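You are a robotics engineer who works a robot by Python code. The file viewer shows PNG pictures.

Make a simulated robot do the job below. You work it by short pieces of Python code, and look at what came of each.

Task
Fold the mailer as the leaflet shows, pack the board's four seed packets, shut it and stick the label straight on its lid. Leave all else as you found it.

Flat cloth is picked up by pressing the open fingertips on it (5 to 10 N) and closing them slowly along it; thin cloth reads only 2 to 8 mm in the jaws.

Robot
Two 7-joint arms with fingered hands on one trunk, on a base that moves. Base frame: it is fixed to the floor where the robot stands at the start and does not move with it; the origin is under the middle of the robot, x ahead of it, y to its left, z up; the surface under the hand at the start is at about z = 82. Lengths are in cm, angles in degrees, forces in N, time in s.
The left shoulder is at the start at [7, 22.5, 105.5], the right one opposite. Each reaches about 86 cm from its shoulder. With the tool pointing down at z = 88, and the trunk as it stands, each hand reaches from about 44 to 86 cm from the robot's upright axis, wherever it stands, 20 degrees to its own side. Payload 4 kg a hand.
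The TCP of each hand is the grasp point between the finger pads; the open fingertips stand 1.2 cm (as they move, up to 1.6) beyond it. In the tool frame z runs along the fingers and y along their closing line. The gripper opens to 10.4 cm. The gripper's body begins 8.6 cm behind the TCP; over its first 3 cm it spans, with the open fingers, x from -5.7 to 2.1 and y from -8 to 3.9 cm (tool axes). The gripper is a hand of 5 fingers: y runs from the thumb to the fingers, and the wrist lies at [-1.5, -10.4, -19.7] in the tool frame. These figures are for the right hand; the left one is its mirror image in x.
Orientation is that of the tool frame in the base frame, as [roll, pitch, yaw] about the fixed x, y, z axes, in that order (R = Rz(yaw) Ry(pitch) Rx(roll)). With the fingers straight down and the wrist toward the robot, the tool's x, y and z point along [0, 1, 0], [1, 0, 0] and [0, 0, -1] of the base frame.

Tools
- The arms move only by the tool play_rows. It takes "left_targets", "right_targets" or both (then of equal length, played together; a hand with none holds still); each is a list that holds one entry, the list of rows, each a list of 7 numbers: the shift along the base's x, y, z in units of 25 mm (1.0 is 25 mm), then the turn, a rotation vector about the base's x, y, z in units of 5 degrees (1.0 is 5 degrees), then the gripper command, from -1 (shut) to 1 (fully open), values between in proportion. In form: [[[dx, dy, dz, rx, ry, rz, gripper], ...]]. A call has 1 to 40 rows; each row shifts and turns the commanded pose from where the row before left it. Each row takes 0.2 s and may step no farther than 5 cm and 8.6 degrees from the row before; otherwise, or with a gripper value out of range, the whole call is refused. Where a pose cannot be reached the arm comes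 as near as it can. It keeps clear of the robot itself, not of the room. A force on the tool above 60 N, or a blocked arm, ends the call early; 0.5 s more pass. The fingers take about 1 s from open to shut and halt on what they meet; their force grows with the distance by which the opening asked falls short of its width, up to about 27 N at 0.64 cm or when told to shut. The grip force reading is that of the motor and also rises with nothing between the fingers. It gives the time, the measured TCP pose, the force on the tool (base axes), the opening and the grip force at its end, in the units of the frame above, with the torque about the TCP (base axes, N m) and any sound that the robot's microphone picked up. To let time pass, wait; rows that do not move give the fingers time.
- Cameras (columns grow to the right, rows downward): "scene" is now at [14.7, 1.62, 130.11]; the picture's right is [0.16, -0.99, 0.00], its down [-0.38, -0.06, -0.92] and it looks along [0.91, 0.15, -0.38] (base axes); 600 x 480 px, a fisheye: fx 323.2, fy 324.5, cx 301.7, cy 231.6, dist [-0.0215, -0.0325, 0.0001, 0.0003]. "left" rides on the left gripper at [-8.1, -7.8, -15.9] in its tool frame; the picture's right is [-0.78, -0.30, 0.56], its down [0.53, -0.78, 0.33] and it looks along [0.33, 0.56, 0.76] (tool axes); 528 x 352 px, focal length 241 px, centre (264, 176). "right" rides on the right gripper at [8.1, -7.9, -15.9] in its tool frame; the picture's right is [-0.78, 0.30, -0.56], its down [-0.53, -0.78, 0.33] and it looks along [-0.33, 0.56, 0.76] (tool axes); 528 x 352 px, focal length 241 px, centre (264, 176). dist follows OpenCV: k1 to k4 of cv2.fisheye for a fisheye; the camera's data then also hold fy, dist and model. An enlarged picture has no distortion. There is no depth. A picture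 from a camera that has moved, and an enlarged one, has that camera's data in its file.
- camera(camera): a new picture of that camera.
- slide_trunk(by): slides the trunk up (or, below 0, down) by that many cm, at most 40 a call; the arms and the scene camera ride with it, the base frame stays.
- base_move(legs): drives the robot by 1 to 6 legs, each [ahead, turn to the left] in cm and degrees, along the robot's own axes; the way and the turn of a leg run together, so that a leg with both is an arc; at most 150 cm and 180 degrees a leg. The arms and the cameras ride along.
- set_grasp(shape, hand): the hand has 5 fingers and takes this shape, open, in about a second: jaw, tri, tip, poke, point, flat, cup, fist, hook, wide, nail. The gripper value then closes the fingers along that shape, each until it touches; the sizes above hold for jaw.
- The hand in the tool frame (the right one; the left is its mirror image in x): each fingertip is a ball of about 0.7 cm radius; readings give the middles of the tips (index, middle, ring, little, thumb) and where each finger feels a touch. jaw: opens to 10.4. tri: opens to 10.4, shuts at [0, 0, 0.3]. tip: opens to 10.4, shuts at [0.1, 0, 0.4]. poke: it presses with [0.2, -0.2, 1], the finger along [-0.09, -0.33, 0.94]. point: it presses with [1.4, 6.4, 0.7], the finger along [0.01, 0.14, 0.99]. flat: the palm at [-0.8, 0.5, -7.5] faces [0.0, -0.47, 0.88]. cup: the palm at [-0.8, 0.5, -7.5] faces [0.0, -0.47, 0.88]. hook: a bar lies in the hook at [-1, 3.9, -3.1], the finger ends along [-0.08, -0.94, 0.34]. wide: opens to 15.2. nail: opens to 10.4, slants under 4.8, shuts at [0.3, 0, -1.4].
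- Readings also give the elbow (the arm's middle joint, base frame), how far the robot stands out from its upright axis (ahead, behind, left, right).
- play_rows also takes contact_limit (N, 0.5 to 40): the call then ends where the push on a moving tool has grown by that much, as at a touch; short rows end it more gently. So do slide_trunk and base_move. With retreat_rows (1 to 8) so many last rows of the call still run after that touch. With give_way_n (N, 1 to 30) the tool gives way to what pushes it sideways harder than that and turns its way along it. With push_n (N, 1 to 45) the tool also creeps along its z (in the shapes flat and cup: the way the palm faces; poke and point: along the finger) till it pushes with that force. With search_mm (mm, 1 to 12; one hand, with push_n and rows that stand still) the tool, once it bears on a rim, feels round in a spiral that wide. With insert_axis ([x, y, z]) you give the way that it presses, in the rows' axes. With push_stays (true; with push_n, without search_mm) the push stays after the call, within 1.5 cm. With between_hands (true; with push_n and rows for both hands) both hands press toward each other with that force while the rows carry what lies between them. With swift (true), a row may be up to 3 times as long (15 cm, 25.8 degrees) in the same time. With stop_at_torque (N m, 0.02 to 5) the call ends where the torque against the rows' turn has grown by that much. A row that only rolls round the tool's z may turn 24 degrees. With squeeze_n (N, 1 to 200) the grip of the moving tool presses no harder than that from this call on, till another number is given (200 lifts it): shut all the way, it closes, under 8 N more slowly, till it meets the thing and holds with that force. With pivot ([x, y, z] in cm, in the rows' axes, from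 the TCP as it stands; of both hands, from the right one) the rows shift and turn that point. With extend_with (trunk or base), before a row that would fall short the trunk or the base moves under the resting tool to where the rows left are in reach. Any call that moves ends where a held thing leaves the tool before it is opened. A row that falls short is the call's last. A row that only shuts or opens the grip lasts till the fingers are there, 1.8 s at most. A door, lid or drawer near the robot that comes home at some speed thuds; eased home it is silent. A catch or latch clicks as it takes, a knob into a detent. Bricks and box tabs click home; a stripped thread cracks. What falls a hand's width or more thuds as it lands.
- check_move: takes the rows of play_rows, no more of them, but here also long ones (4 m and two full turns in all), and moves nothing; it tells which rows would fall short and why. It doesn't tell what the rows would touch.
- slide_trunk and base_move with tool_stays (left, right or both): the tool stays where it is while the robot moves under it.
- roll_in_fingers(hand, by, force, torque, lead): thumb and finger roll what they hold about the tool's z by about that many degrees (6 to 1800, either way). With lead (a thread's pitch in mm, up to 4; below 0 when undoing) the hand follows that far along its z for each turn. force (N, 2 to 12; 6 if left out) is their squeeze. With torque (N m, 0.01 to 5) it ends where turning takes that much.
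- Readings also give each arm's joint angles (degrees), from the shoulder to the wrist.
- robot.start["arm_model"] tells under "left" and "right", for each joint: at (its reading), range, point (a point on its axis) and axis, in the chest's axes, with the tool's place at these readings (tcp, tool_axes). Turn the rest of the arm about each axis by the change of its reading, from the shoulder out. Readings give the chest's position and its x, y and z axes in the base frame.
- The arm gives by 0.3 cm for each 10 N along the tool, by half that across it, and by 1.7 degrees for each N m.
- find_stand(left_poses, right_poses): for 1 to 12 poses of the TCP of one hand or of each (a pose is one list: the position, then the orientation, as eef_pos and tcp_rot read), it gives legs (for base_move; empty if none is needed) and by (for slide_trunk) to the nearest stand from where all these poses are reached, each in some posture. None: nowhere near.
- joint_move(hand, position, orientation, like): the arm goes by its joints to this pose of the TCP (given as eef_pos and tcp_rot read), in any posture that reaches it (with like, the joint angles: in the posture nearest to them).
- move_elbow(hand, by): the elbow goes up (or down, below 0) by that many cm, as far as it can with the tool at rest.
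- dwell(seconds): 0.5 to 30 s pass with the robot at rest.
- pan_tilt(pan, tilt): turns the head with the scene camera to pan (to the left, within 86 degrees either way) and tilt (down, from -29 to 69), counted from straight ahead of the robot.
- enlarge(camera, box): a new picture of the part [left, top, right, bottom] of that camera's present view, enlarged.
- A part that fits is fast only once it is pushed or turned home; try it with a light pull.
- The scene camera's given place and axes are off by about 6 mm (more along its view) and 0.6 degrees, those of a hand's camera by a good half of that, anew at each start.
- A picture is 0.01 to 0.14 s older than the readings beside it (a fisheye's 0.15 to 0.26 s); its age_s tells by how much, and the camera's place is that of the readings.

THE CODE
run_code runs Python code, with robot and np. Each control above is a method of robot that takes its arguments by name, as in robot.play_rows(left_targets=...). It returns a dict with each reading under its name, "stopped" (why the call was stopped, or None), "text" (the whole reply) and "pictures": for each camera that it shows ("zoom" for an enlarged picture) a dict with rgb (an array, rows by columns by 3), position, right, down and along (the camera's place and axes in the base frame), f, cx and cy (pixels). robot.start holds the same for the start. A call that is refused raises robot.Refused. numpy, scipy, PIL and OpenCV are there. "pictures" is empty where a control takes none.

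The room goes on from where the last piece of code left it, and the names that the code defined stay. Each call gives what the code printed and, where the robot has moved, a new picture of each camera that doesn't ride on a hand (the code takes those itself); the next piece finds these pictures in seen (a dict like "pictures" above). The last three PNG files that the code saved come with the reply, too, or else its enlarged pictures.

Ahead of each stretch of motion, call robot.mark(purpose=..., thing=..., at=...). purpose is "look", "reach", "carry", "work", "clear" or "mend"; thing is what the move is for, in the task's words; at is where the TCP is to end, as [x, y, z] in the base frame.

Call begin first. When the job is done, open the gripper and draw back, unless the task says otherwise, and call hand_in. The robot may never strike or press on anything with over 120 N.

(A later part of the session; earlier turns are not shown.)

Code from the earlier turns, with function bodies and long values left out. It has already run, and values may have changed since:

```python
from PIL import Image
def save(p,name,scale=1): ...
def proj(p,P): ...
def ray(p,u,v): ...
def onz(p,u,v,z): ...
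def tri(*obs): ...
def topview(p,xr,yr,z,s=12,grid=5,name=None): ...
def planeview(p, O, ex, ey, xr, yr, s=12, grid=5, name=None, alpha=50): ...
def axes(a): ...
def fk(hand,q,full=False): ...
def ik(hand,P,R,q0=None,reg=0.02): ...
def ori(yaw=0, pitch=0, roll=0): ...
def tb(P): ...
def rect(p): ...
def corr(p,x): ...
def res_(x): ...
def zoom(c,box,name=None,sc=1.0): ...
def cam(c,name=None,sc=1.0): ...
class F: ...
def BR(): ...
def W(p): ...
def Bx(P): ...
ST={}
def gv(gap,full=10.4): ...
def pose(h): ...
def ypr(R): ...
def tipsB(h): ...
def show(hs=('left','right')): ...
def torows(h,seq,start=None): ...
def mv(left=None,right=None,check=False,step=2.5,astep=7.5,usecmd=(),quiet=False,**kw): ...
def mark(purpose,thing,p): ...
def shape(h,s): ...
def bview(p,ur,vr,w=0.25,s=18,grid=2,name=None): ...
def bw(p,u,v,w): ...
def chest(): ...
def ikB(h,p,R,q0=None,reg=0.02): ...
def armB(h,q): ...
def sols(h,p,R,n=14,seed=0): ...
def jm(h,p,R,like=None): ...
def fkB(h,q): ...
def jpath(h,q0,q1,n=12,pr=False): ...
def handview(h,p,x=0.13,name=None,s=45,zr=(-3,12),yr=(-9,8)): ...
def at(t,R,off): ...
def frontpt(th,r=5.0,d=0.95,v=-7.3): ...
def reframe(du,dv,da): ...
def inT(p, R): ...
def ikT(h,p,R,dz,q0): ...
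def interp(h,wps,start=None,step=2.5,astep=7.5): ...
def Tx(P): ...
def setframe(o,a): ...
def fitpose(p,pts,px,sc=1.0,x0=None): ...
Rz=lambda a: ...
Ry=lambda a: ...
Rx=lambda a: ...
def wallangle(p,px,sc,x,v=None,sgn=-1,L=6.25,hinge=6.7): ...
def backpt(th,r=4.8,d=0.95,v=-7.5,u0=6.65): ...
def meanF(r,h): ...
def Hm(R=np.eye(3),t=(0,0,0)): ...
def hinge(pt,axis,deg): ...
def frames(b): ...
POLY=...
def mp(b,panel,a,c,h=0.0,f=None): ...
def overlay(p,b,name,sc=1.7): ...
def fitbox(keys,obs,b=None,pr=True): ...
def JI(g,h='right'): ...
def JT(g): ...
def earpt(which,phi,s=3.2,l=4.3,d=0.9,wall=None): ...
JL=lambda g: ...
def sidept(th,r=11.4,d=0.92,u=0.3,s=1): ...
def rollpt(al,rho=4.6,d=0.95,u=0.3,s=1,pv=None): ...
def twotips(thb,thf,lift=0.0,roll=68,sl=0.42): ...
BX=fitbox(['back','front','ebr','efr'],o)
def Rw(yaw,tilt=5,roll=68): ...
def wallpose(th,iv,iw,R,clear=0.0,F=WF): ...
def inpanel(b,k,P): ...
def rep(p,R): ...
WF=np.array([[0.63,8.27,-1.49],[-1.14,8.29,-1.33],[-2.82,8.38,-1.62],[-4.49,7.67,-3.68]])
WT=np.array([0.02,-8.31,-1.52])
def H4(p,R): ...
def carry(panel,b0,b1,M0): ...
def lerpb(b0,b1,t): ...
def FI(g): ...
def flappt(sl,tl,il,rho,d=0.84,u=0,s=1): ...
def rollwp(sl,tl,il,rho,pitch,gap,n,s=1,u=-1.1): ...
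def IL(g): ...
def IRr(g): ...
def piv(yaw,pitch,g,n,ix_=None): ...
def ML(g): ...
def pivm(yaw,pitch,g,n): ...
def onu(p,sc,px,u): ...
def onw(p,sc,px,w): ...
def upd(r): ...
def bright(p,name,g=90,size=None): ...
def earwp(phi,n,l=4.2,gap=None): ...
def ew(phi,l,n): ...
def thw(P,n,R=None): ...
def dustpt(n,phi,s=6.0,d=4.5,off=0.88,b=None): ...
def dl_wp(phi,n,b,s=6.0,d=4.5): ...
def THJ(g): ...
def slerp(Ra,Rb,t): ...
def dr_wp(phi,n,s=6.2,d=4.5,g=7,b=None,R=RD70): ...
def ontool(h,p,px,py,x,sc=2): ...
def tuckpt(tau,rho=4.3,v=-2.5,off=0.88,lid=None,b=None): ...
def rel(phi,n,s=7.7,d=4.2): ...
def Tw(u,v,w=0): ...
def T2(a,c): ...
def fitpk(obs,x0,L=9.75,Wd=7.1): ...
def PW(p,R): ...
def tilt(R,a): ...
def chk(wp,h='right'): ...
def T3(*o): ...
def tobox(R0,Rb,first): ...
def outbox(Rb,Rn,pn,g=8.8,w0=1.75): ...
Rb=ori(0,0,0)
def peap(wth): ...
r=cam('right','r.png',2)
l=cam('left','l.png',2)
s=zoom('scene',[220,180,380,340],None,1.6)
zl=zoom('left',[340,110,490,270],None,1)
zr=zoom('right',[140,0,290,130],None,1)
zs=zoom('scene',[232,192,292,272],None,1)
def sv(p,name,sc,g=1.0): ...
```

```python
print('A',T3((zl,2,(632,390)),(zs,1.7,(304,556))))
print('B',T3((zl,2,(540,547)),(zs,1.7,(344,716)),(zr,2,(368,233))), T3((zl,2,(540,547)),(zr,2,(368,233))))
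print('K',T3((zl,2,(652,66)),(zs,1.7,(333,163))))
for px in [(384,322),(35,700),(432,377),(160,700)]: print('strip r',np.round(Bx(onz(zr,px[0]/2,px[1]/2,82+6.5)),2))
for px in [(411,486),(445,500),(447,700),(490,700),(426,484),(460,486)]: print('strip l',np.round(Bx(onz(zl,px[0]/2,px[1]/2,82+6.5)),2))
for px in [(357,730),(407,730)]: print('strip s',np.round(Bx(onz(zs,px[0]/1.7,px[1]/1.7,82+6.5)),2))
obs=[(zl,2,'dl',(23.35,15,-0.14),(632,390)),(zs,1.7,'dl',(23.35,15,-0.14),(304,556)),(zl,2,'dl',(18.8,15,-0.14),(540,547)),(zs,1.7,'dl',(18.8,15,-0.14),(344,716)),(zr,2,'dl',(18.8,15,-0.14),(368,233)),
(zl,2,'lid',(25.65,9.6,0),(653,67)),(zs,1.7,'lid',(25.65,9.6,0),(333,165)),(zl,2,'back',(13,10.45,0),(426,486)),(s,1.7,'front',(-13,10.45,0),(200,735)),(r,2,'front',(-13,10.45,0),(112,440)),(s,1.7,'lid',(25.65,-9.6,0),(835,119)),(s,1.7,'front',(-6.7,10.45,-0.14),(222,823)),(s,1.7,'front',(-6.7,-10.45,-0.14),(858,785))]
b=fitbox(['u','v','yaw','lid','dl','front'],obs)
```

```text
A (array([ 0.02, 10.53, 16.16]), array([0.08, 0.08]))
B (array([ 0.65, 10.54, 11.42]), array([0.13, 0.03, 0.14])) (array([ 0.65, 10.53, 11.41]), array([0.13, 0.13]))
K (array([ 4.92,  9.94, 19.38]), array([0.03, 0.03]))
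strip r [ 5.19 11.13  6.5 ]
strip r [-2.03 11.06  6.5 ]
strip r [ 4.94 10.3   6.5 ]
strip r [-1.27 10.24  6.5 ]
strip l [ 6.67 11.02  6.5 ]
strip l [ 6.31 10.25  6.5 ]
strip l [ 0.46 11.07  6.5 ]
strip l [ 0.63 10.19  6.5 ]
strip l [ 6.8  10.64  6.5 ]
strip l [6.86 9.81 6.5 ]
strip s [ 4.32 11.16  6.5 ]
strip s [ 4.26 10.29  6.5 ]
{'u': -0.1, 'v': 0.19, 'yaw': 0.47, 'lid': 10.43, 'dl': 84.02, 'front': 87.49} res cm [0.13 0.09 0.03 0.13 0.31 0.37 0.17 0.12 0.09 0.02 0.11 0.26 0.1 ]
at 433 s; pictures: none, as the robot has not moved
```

```python
reframe(b['u'],b['v'],b['yaw']); BX.update(u=0,v=0,yaw=0,lid=b['lid'],dl=b['dl'])
print(pose('right')[0],pose('left')[0])
for ro in (-45,-60,-72):
    for pi in (0,):
        R=ori(0,pi,ro); print(ro,end=' ')
        chk([((0,14,7),R,1),((0,8,4.2),R,1)],'left')
for pi in (0,10,20):
    R=ori(0,pi,0); print(pi,end=' ')
    chk([((-1.8,0,8.7),Rb,0),((-6,-1,12),Rb,0),((-8,-1,19),R,0),((-5,-1,24.5),R,0),((1.5,-1,24),R,0),((0.7,-1,16.5),R,0)])
print(robot.start['arm_model']['right']['range'])
```

```text
[-0.67667468  0.05977203  3.27      ] [-1.94963968 21.83666024 14.04      ]
-45 8 every row is in reach
-60 9 every row is in reach
-72 10 every row is in reach
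0 19 every row is in reach
10 19 every row is in reach
20 19 every row is in reach
[[-66.0, 170.0], [-23.0, 147.0], [-147.0, 147.0], [2.0, 144.0], [-164.0, 164.0], [-115.0, 115.0], [-172.0, 172.0]]
at 433 s; pictures: scene
```

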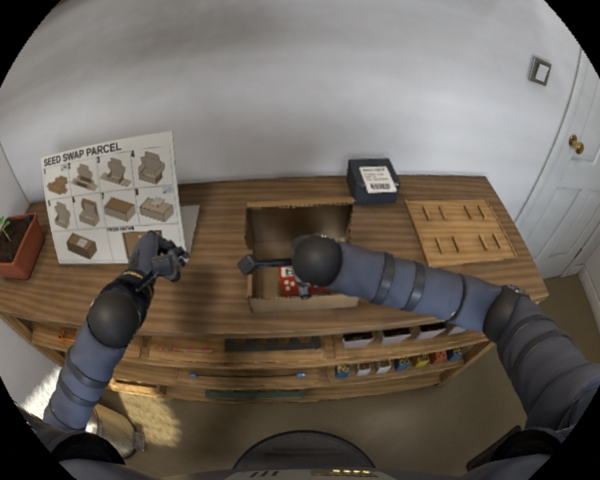

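```python
RLw=ori(0,0,-60)
GL=np.array([0.03,7.5,3.75])
mark('reach','mailer',GL)
shape('left','wide')
R5=ori(0,4,0)
wr=[((-0.9,0.1,4.9),Rb,gv(7.3),1),((-1.4,0.05,6.6),Rb,gv(6.4),1),((-2.2,0,8.8),Rb,gv(6.2),1),((-6,-0.4,10.5),Rb,gv(6.2),2),((-8.5,-0.5,15),Rb,gv(6.2),2),((-8,-0.5,21),R5,gv(6.2),2),((-5.5,-0.5,24.3),R5,gv(6.5),2),((0.3,-0.4,24.6),R5,gv(9),3)]
wl=[((-1.2,19,11),slerp(pose('left')[1],RLw,0.55),1,7),(GL+[0,4.3,1.6],RLw,1,7)]
mv(left=wl,right=wr,check=True)
r=mv(left=wl,right=wr)
print(np.round(tipsB('left'),2))
l=cam('left',None,2); overlay(l,BX,'l.png',2)
r=cam('right',None,2); overlay(r,BX,'r.png',2)
```

```text
14 rows: every row is in reach
left fingertips at the last pose, as now bent (base frame): [[68.5, 31.9, 88.4], [69.0, 32.6, 87.0], [69.2, 33.7, 85.7], [69.0, 36.1, 85.2], [53.2, 37.2, 88.0]]
right fingertips at the last pose, as now bent (base frame): [[62.2, 21.2, 106.4], [61.8, 19.5, 106.5], [55.8, 19.8, 112.0], [55.3, 18.8, 112.6], [53.0, 23.3, 105.9]]
t 436.8 stopped: None
  > left joints allow a turn about the tool's z of: [0.0, -150.0]
  > right joints allow a turn about the tool's z of: [110.0, -220.0]
 left: p [-0.1  11.56  5.56] ypr [  0.3  -0.3 -59.9] F [ 0.1 -0.3  0.4] gap 15.21 gf 0.0 idx [ 8.18 12.56  6.8 ] thumb [-8.55 12.89  6.34] q [ 14  51 -40 108  65 -19  52]
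 right: p [ 0.62 -0.43 24.32] ypr [-0.1  3.7  0.1] F [ 0.4  0.2 -0.2] gap 9.06 gf 0.0 idx [ 5.83  0.49 24.27] thumb [-4.67 -0.45 23.61] q [ 84  21 -77 111  48 -97  78]
[[ 8.18 12.56  6.8 ]
 [ 8.23 13.33  5.26]
 [ 8.18 14.33  4.09]
 [ 7.51 16.97  3.48]
 [-8.55 12.89  6.34]]
at 437 s; pictures: scene, l.png, r.png
```

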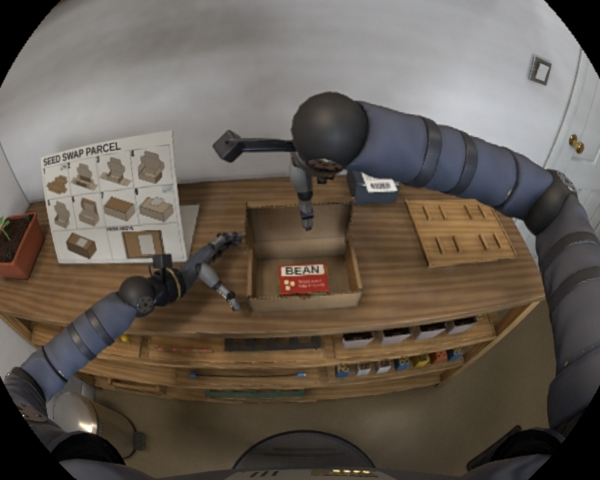

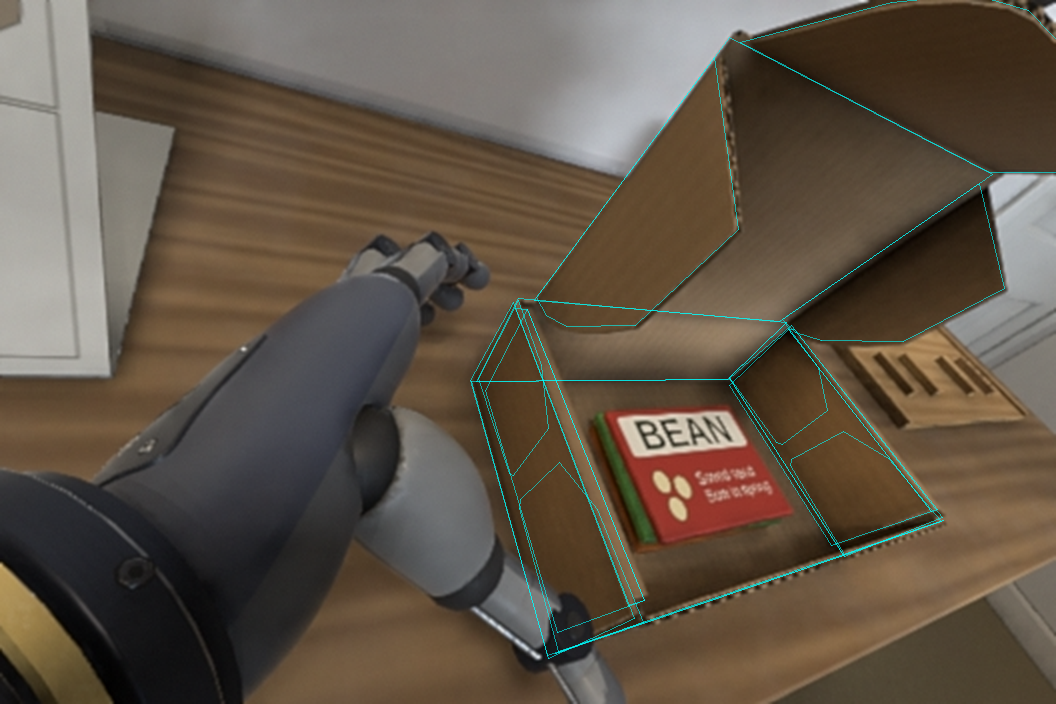

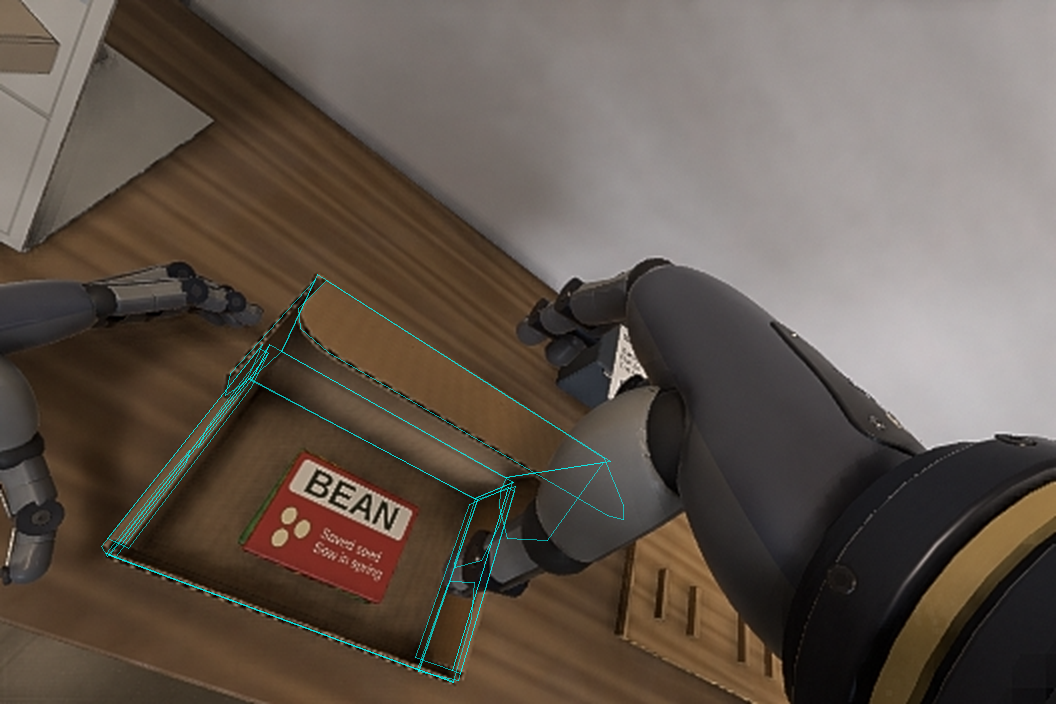

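```python
leafz=zoom('scene',[105,215,185,275],'s.png',1.7)
Hh=np.array([6.7,6.44]); LL=12.65
def lidpt(th,a,off=0.85,H=None):
    H=Hh if H is None else H; t=np.radians(th); d=np.array([-np.sin(t),np.cos(t)]); n=np.array([np.cos(t),np.sin(t)])
    return H+(LL+0.1-a)*d+off*n
def tkpt(th,tau,rho,off=0.85,H=None):
    K=lidpt(th,0,0,H); t=np.radians(th+tau); return K+rho*np.array([-np.sin(t),np.cos(t)])+off*np.array([np.cos(t),np.sin(t)])
def v3(p,v): return np.array([p[0],v,p[1]])
VR=-0.3
FO=np.array([0,5.9,0.35])
f0=lidpt(7.5,1.6,1.5,np.array([7.03,6.44])); print(f0)
pr=at(v3(f0,VR),R5,FO); print(pr)
mark('reach','mailer lid',pr)
shape('right','jaw')
r=mv(left=[((0.12,9.3,4.5),RLw,1,2),((0.12,7.5,3.8),RLw,1,3)],right=[(pr+[0.3,0,3.5],R5,1,2),(pr,R5,1,3)])
print(np.round(tipsB('left'),2)); print(np.round(tipsB('right'),2))
l=cam('left',None,2); overlay(l,BX,'l.png',2)
r=cam('right',None,2); overlay(r,BX,'r.png',2)
```

```text
[ 7.06180025 17.69039949]
[ 1.15175759 -0.3        17.62798372]
t 439.2 stopped: None
  > left_touch: [-, -, -, -, [-0.3, -6.62, -1.95]]
  > left joints allow a turn about the tool's z of: [10.0, -150.0]
  > right joints allow a turn about the tool's z of: [110.0, -220.0]
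 left: p [0.07 7.65 3.63] ypr [ -0.3   0.2 -60. ] F [-0.5  1.3 -0.1] gap 15.21 gf 0.0 idx [8.35 8.63 4.9 ] thumb [-8.38  9.03  4.37] q [ 14  42 -40 105  54 -21  56]
 right: p [ 1.37 -0.5  18.03] ypr [-0.1  3.8  0.1] F [0.3 0.8 0.2] gap 9.64 gf 0.0 idx [ 7.1   0.21 18.1 ] thumb [-4.58 -0.5  17.41] q [ 79  22 -82 110  41 -91  80]
[[ 8.35  8.63  4.9 ]
 [ 8.41  9.39  3.36]
 [ 8.36 10.39  2.19]
 [ 7.84 13.02  1.46]
 [-8.38  9.03  4.37]]
[[ 7.1   0.21 18.1 ]
 [ 7.24 -1.53 18.05]
 [ 7.21 -3.28 18.42]
 [ 6.94 -4.87 20.27]
 [-4.58 -0.5  17.41]]
at 440 s; pictures: scene, s.png, l.png, r.png
```

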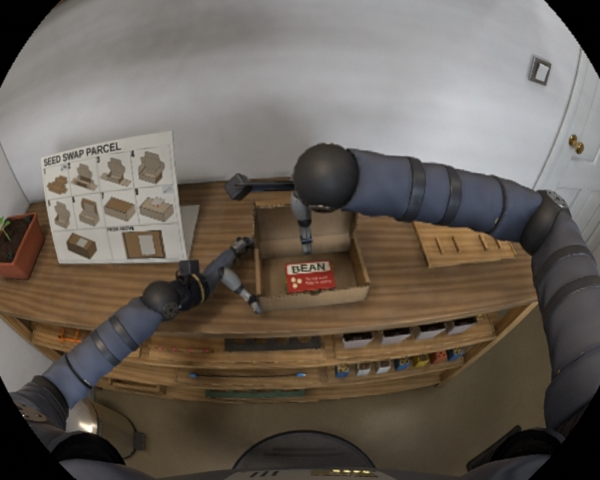

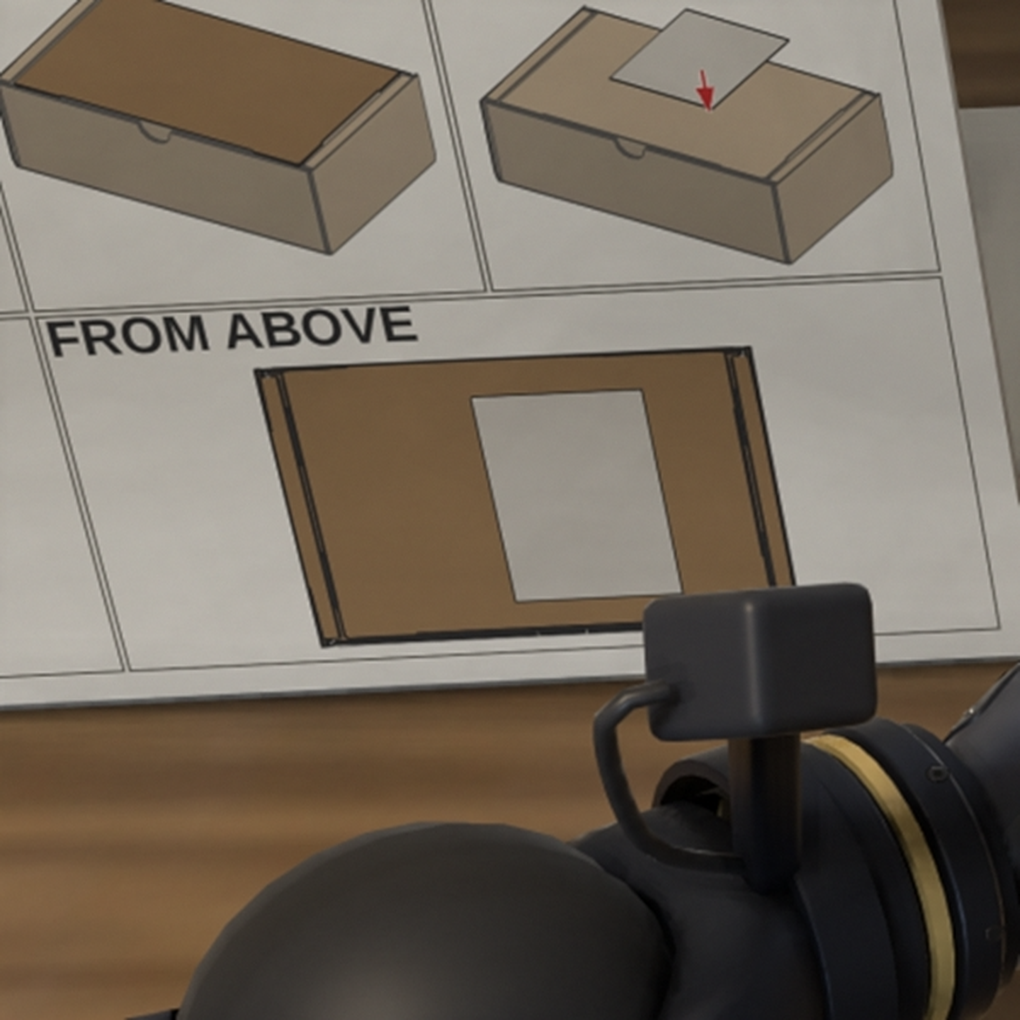

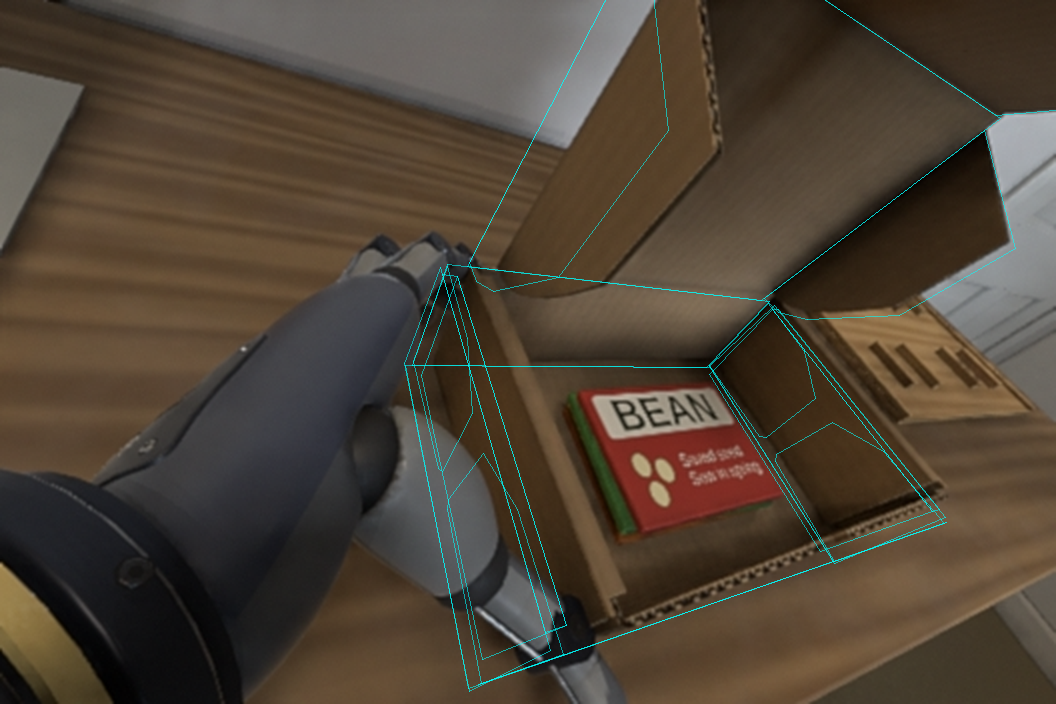

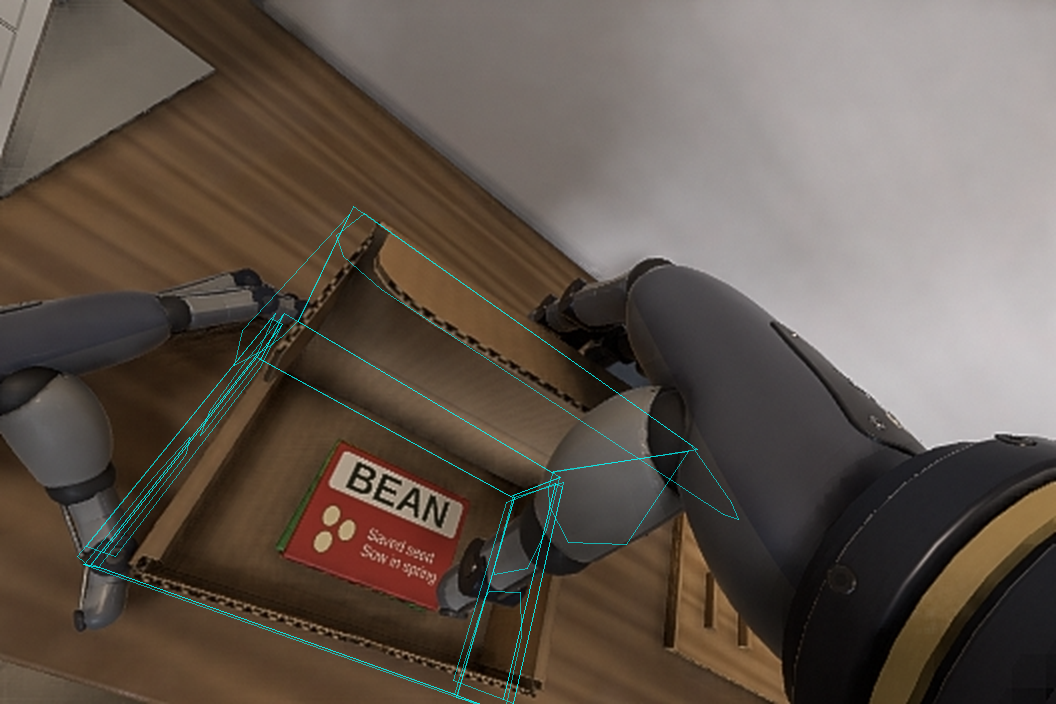

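```python
s=zoom('scene',[220,180,380,340],'s.png',1.7)
l=cam('left','l.png',2); r=cam('right','r.png',2)
obs=[(l,2,'front',(-13,10.45,0),(620,620)),(l,2,'front',(-13,-10.45,0),(940,494)),(r,2,'front',(-13,10.45,0),(137,574)),(r,2,'front',(-13,-10.45,0),(535,692)),(r,2,'lid',(25.65,9.6,0),(381,226)),(l,2,'dl',(23.35,15,-0.14),(717,153)),(l,2,'dr',(23.35,-15,0.14),(1010,240)),(l,2,'lid',(25.65,-9.6,0),(1003,114))]
b=fitbox(['u','v','yaw','lid'],obs)
overlay(s,b,'s.png',1.7); overlay(l,b,'l.png',2); overlay(r,b,'r.png',2)
```

```text
{'u': 0.78, 'v': -1.42, 'yaw': 2.63, 'lid': 11.85} res cm [0.13 0.21 0.02 0.33 0.09 0.23 0.34 0.65]
at 443 s; pictures: s.png, l.png, r.png
```

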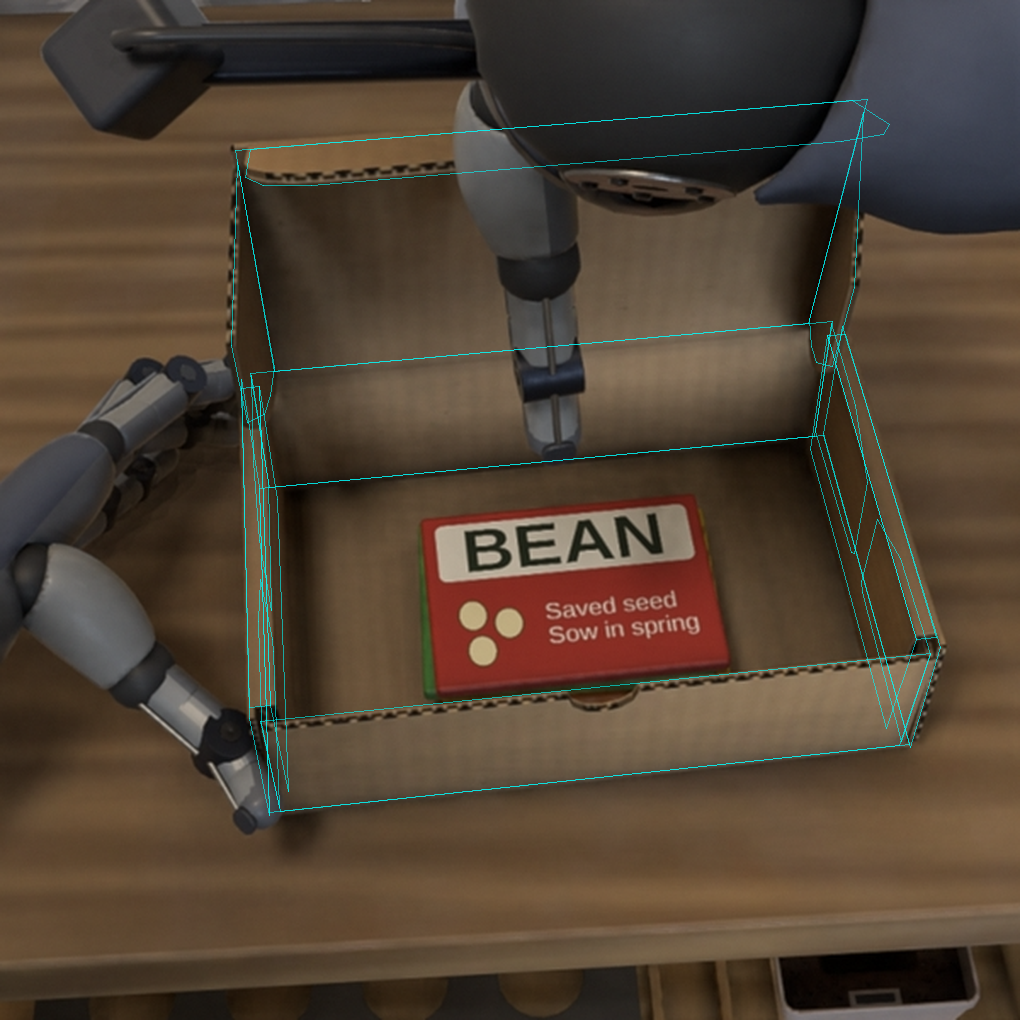

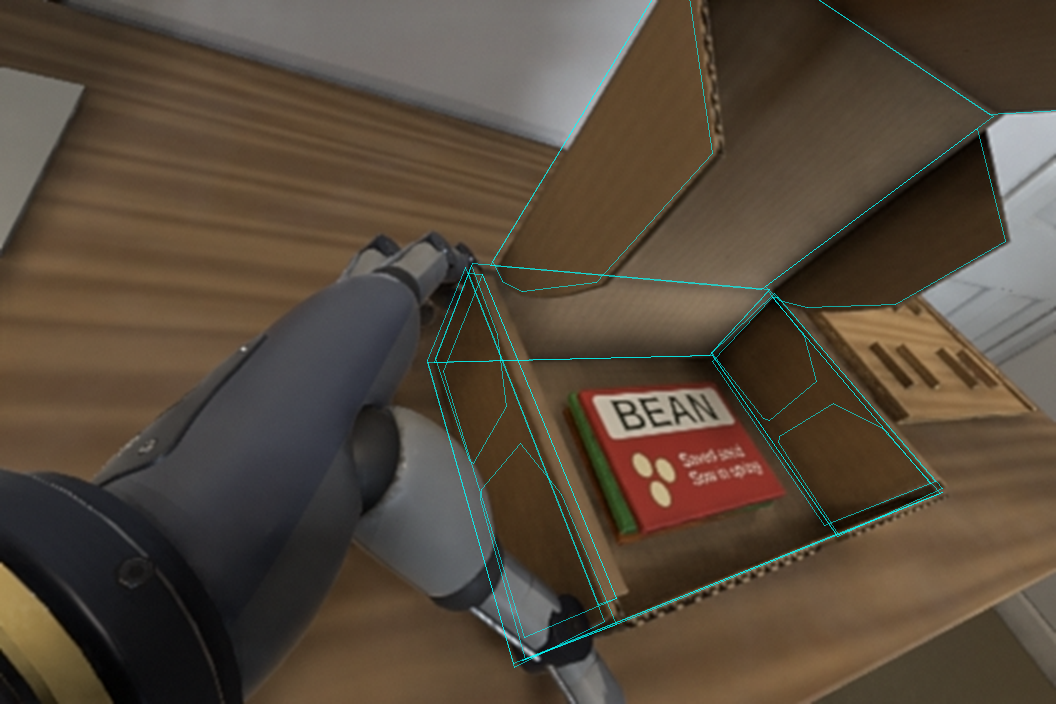

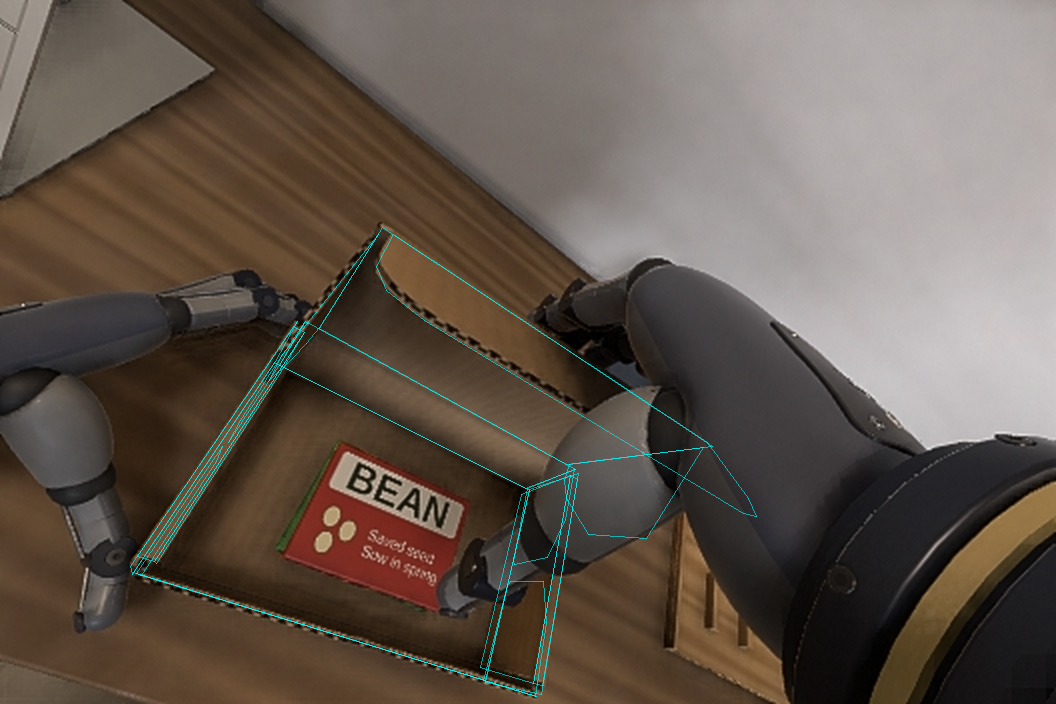

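```python
obs2=obs[:6]+[(s,1.7,'front',(-13,10.45,0),(259,727)),(s,1.7,'front',(-13,-10.45,0),(940,660)),(s,1.7,'lid',(25.65,9.6,0),(234,149)),(s,1.7,'front',(-6.7,-10.45,-0.14),(905,747))]
b=fitbox(['u','v','yaw','lid','front'],obs2)
reframe(b['u'],b['v'],b['yaw']); BX.update(u=0,v=0,yaw=0,lid=b['lid'],front=b['front'])
print(pose('left')[0],ypr(pose('left')[1]),np.round(tipsB('left'),2)); print(pose('right')[0],ypr(pose('right')[1]),np.round(tipsB('right'),2))
WI=np.array([-0.63,8.27,-1.49])
RLb=ori(-33,0,-58)
pLb=at((7.85,6.6,4.9),RLb,WI); print(pLb)
R0l=pose('left')[1]; i0=tipsB('left')[0]
wl=[(at(i0+[0.55,0.2,0],slerp(R0l,RLb,0.3),WI),slerp(R0l,RLb,0.3),1,2),(at((8.5,8.5,4.9),slerp(R0l,RLb,0.75),WI),slerp(R0l,RLb,0.75),1,3),(at((8.3,6.8,4.9),RLb,WI),RLb,1,3),(pLb,RLb,1,2)]
GAP=4.3; THo=np.array([0,-GAP/2-0.7,0.3]); FIo=np.array([0,GAP/2+0.7,0.38])
VR=2.0
H0=np.array([7.03,6.44]); th0=BX['lid']+BX['back']-90; print(th0)
Rs=ori(0,-3,0)
t0=tkpt(th0,49,4.3,1.55,H0); print(t0)
ps=at(v3(t0,VR),Rs,THo); print(ps)
p0,R0=pose('right')
wr=[(p0+[0.35,0,3],R0,1,2),((2.2,1.3,24.0),slerp(R0,Rs,0.5),gv(9),2),((ps[0]-0.2,VR,24.2),Rs,gv(GAP),3),(ps,Rs,gv(GAP),3)]
mv(left=wl,right=wr,check=True)
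```

```text
{'u': 0.74, 'v': -1.41, 'yaw': 2.92, 'lid': 11.47, 'front': 88.19} res cm [0.13 0.22 0.03 0.24 0.05 0.19 0.17 0.42 0.05 0.15]
[-0.20790914  9.08100766  3.63      ] [ -3.2   0.2 -60. ] [[ 8.11  9.64  4.9 ]
 [ 8.21 10.4   3.36]
 [ 8.22 11.4   2.19]
 [ 7.83 14.05  1.46]
 [-8.58 10.89  4.37]]
[ 0.67965113  0.87519041 18.03      ] [-3.   3.8  0.1] [[ 6.44  1.3  18.1 ]
 [ 6.49 -0.45 18.05]
 [ 6.36 -2.2  18.42]
 [ 6.02 -3.77 20.27]
 [-5.27  1.18 17.41]]
[ 0.40782033 10.32441713  3.57615   ]
8.565390207134925
[ 2.33314409 22.66224748]
[ 5.19493905  2.         22.81267886]
10 rows: every row is in reach
left fingertips at the last pose, as now bent (base frame): [[66.8, 25.2, 86.9], [67.4, 25.7, 85.4], [68.2, 26.4, 84.2], [69.8, 28.7, 83.7], [55.9, 37.8, 86.4]]
right fingertips at the last pose, as now bent (base frame): [[68.6, 20.8, 104.2], [68.2, 19.1, 104.1], [67.8, 17.4, 104.5], [67.3, 15.9, 106.4], [57.1, 23.2, 104.9]]
at 445 s; pictures: scene
```

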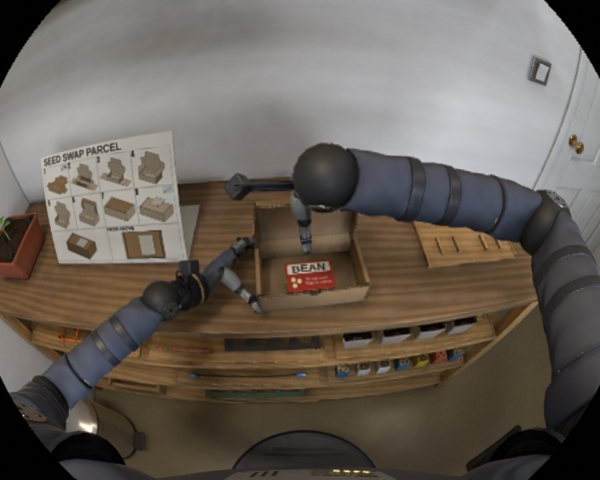

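```python
mark('mend','mailer',pLb)
wr=[(p0+[0.35,0,3],R0,1,2),((2.2,1.3,24.3),slerp(R0,Rs,0.5),gv(9),2),((ps[0]-0.2,VR,24.4),Rs,gv(GAP),4),(ps,Rs,gv(GAP),2)]
r=mv(left=wl,right=wr,squeeze_n=20)
print(np.round(tipsB('left'),2)); print(np.round(ST['right']['tips'],2))
s=zoom('scene',[220,180,380,340],None,1.7)
l=cam('left',None,2); r=cam('right',None,2)
overlay(s,BX,'s.png',1.7); overlay(l,BX,'l.png',2); overlay(r,BX,'r.png',2)
```

```text
t 447.6 stopped: None
  > left joints allow a turn about the tool's z of: [80.0, -160.0]
  > right joints allow a turn about the tool's z of: [100.0, -140.0]
 left: p [ 0.34 10.36  3.7 ] ypr [-33.2  -0.  -58.2] F [-0.3  0.8  0. ] gap 15.21 gf 0.1 idx [7.79 6.63 4.99] thumb [-5.94 16.12  4.54] q [ 33  41 -48  83 114 -47  -7]
 right: p [ 4.99  2.1  22.81] ypr [-0.1 -3.  -0.1] F [ 0.1 -1.  -1. ] gap 4.18 gf 0.1 idx [ 7.72  2.68 22.16] thumb [ 2.27  2.1  22.7 ] q [ 85  16 -77  94  54 -89  67]
[[ 7.79  6.63  4.99]
 [ 8.29  7.27  3.48]
 [ 8.81  8.17  2.33]
 [ 9.83 10.71  1.78]
 [-5.94 16.12  4.54]]
[[ 0.59  2.76  0.51]
 [-1.07  2.74  0.38]
 [-2.78  2.86  0.  ]
 [-4.2   3.13 -1.29]
 [ 0.   -2.71  0.25]]
at 448 s; pictures: scene, s.png, l.png, r.png
```

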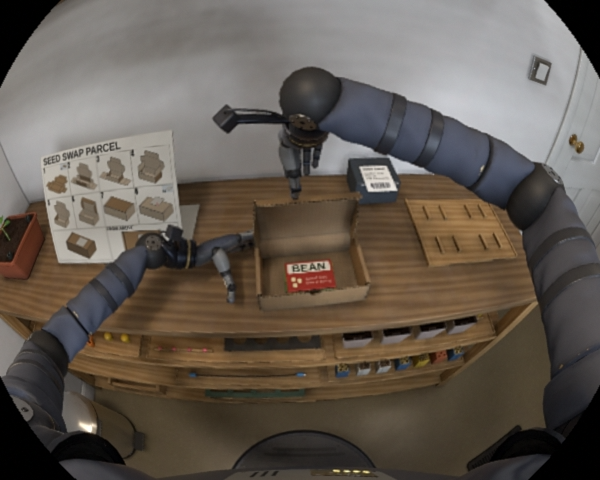

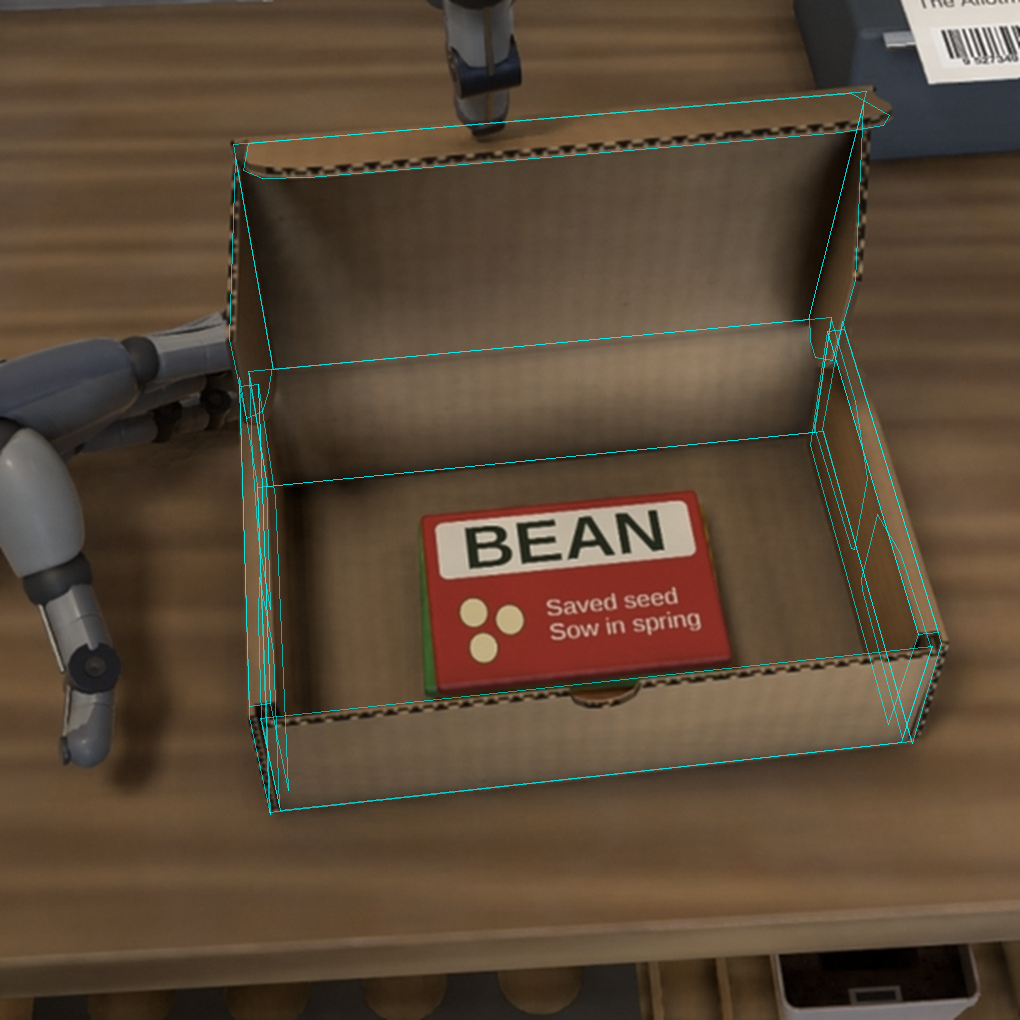

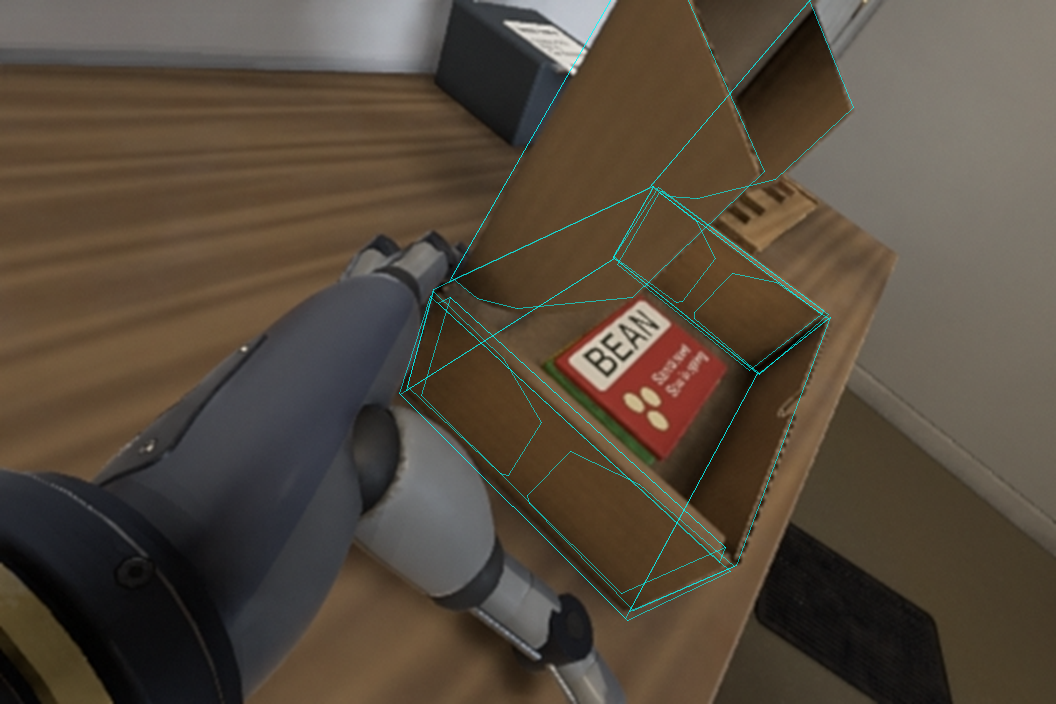

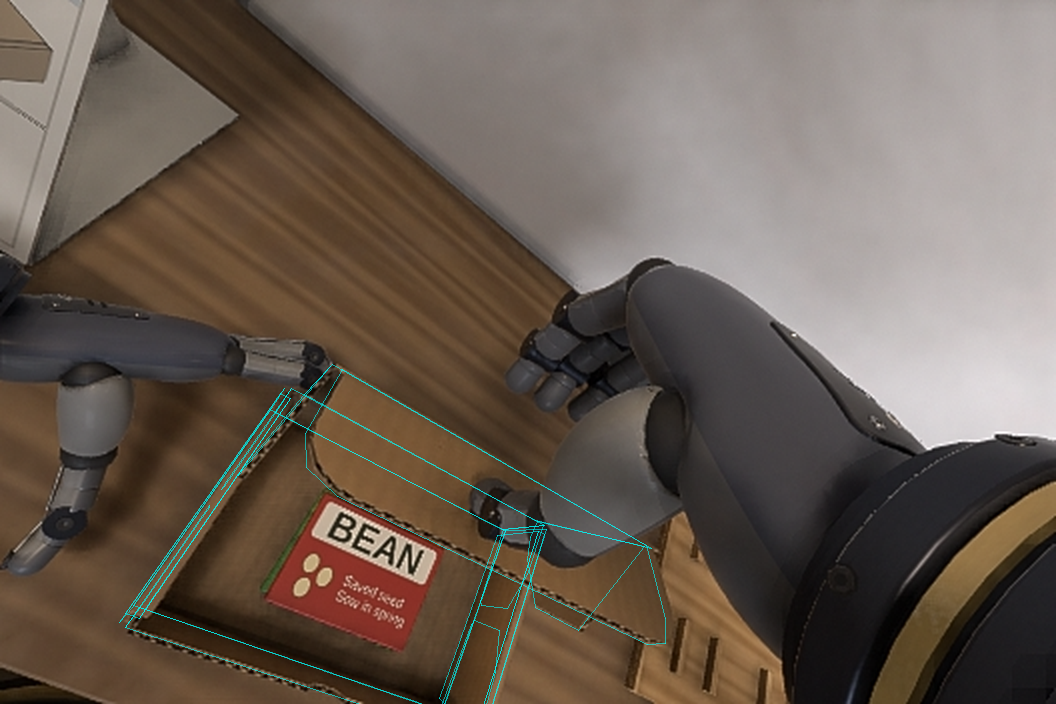

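```python
THo=np.array([0,-2.71,0.25]); FIo=np.array([0.59,2.76,0.51]); H0=np.array([7.0,6.44])
def lidstate(th,tau,rho,off,fo=1.15,pmin=-3,H=None,v=None):
    H=H0 if H is None else H
    T=v3(tkpt(th,tau,rho,off,H),VR if v is None else v); t=np.radians(th); n=np.array([np.cos(t),0,np.sin(t)])
    for p in np.arange(pmin,60,0.25):
        R=ori(0,p,0); F=at(T,R,THo)+R@FIo
        if (F-v3(H,0))@n>=fo: break
    return at(T,R,THo),R,p,T,F
S1=[(8.6,49,4.3,1.15),(10,56,4.25,1.1),(14,60,4.15,1.05),(19,64,4.05,1.0),(24,67,3.95,0.95),(29,70,3.85,0.9),(34,73,3.8,0.85),(39,77,3.7,0.82)]
wp=[]
for st in S1:
    p,R,pi,T,F=lidstate(*st); print(st,np.round(T,2),np.round(F,2),pi); wp.append((p,R,gv(GAP),1 if st[0]<12 else 2))
mark('work','mailer lid',wp[-1][0])
r=mv(right=wp)
show(('left',))
s=zoom('scene',[220,180,380,340],None,1.7)
l=cam('left',None,2); r=cam('right',None,2)
b=dict(BX,lid=39,back=90,tuck=77,u=0.25)
overlay(s,b,'s.png',1.7); overlay(l,b,'l.png',2); overlay(r,b,'r.png',2)
```

```text
(8.6, 49, 4.3, 1.15) [ 2.08  2.   22.32] [ 7.53  2.59 21.78] -3.0
(10, 56, 4.25, 1.1) [ 1.35  2.   21.73] [ 6.8   2.59 21.18] -3.0
(14, 60, 4.15, 1.05) [ 0.22  2.   20.96] [ 5.66  2.59 20.42] -3.0
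(19, 64, 4.05, 1.0) [-1.05  2.   19.98] [ 4.4   2.59 19.44] -3.0
(24, 67, 3.95, 0.95) [-2.15  2.   18.97] [ 3.3   2.59 18.42] -3.0
(29, 70, 3.85, 0.9) [-3.12  2.   17.88] [ 2.32  2.59 17.33] -3.0
(34, 73, 3.8, 0.85) [-4.01  2.   16.71] [ 1.46  2.59 16.71] 2.75
(39, 77, 3.7, 0.82) [-4.71  2.   15.46] [ 0.74  2.59 16.02] 8.5
t 450.9 stopped: None
  > right_touch: [-, -, -, -, [0.1, -3.09, 1.25]]
  > right joints allow a turn about the tool's z of: [90.0, -240.0]
 right: p [-2.2   2.12 16.15] ypr [-0.1  8.4  0. ] F [-2.  -0.1  3.3] gap 4.24 gf 0.0 idx [ 0.6   2.7  16.05] thumb [-5.16  2.07 15.44] q [ 76  22 -86 117  32 -91  85]
t 450.9 stopped: None
  > right_touch: [-, -, -, -, [0.1, -3.09, 1.25]]
  > right joints allow a turn about the tool's z of: [90.0, -240.0]
 left: p [ 0.43 10.23  3.65] ypr [-33.1   0.1 -58.3] F [ 0.4 -0.4 -0.3] gap 15.21 gf 0.0 idx [7.89 6.53 4.94] thumb [-5.88 15.97  4.48] q [ 32  41 -48  82 114 -47  -8]
at 451 s; pictures: scene, s.png, l.png, r.png
```

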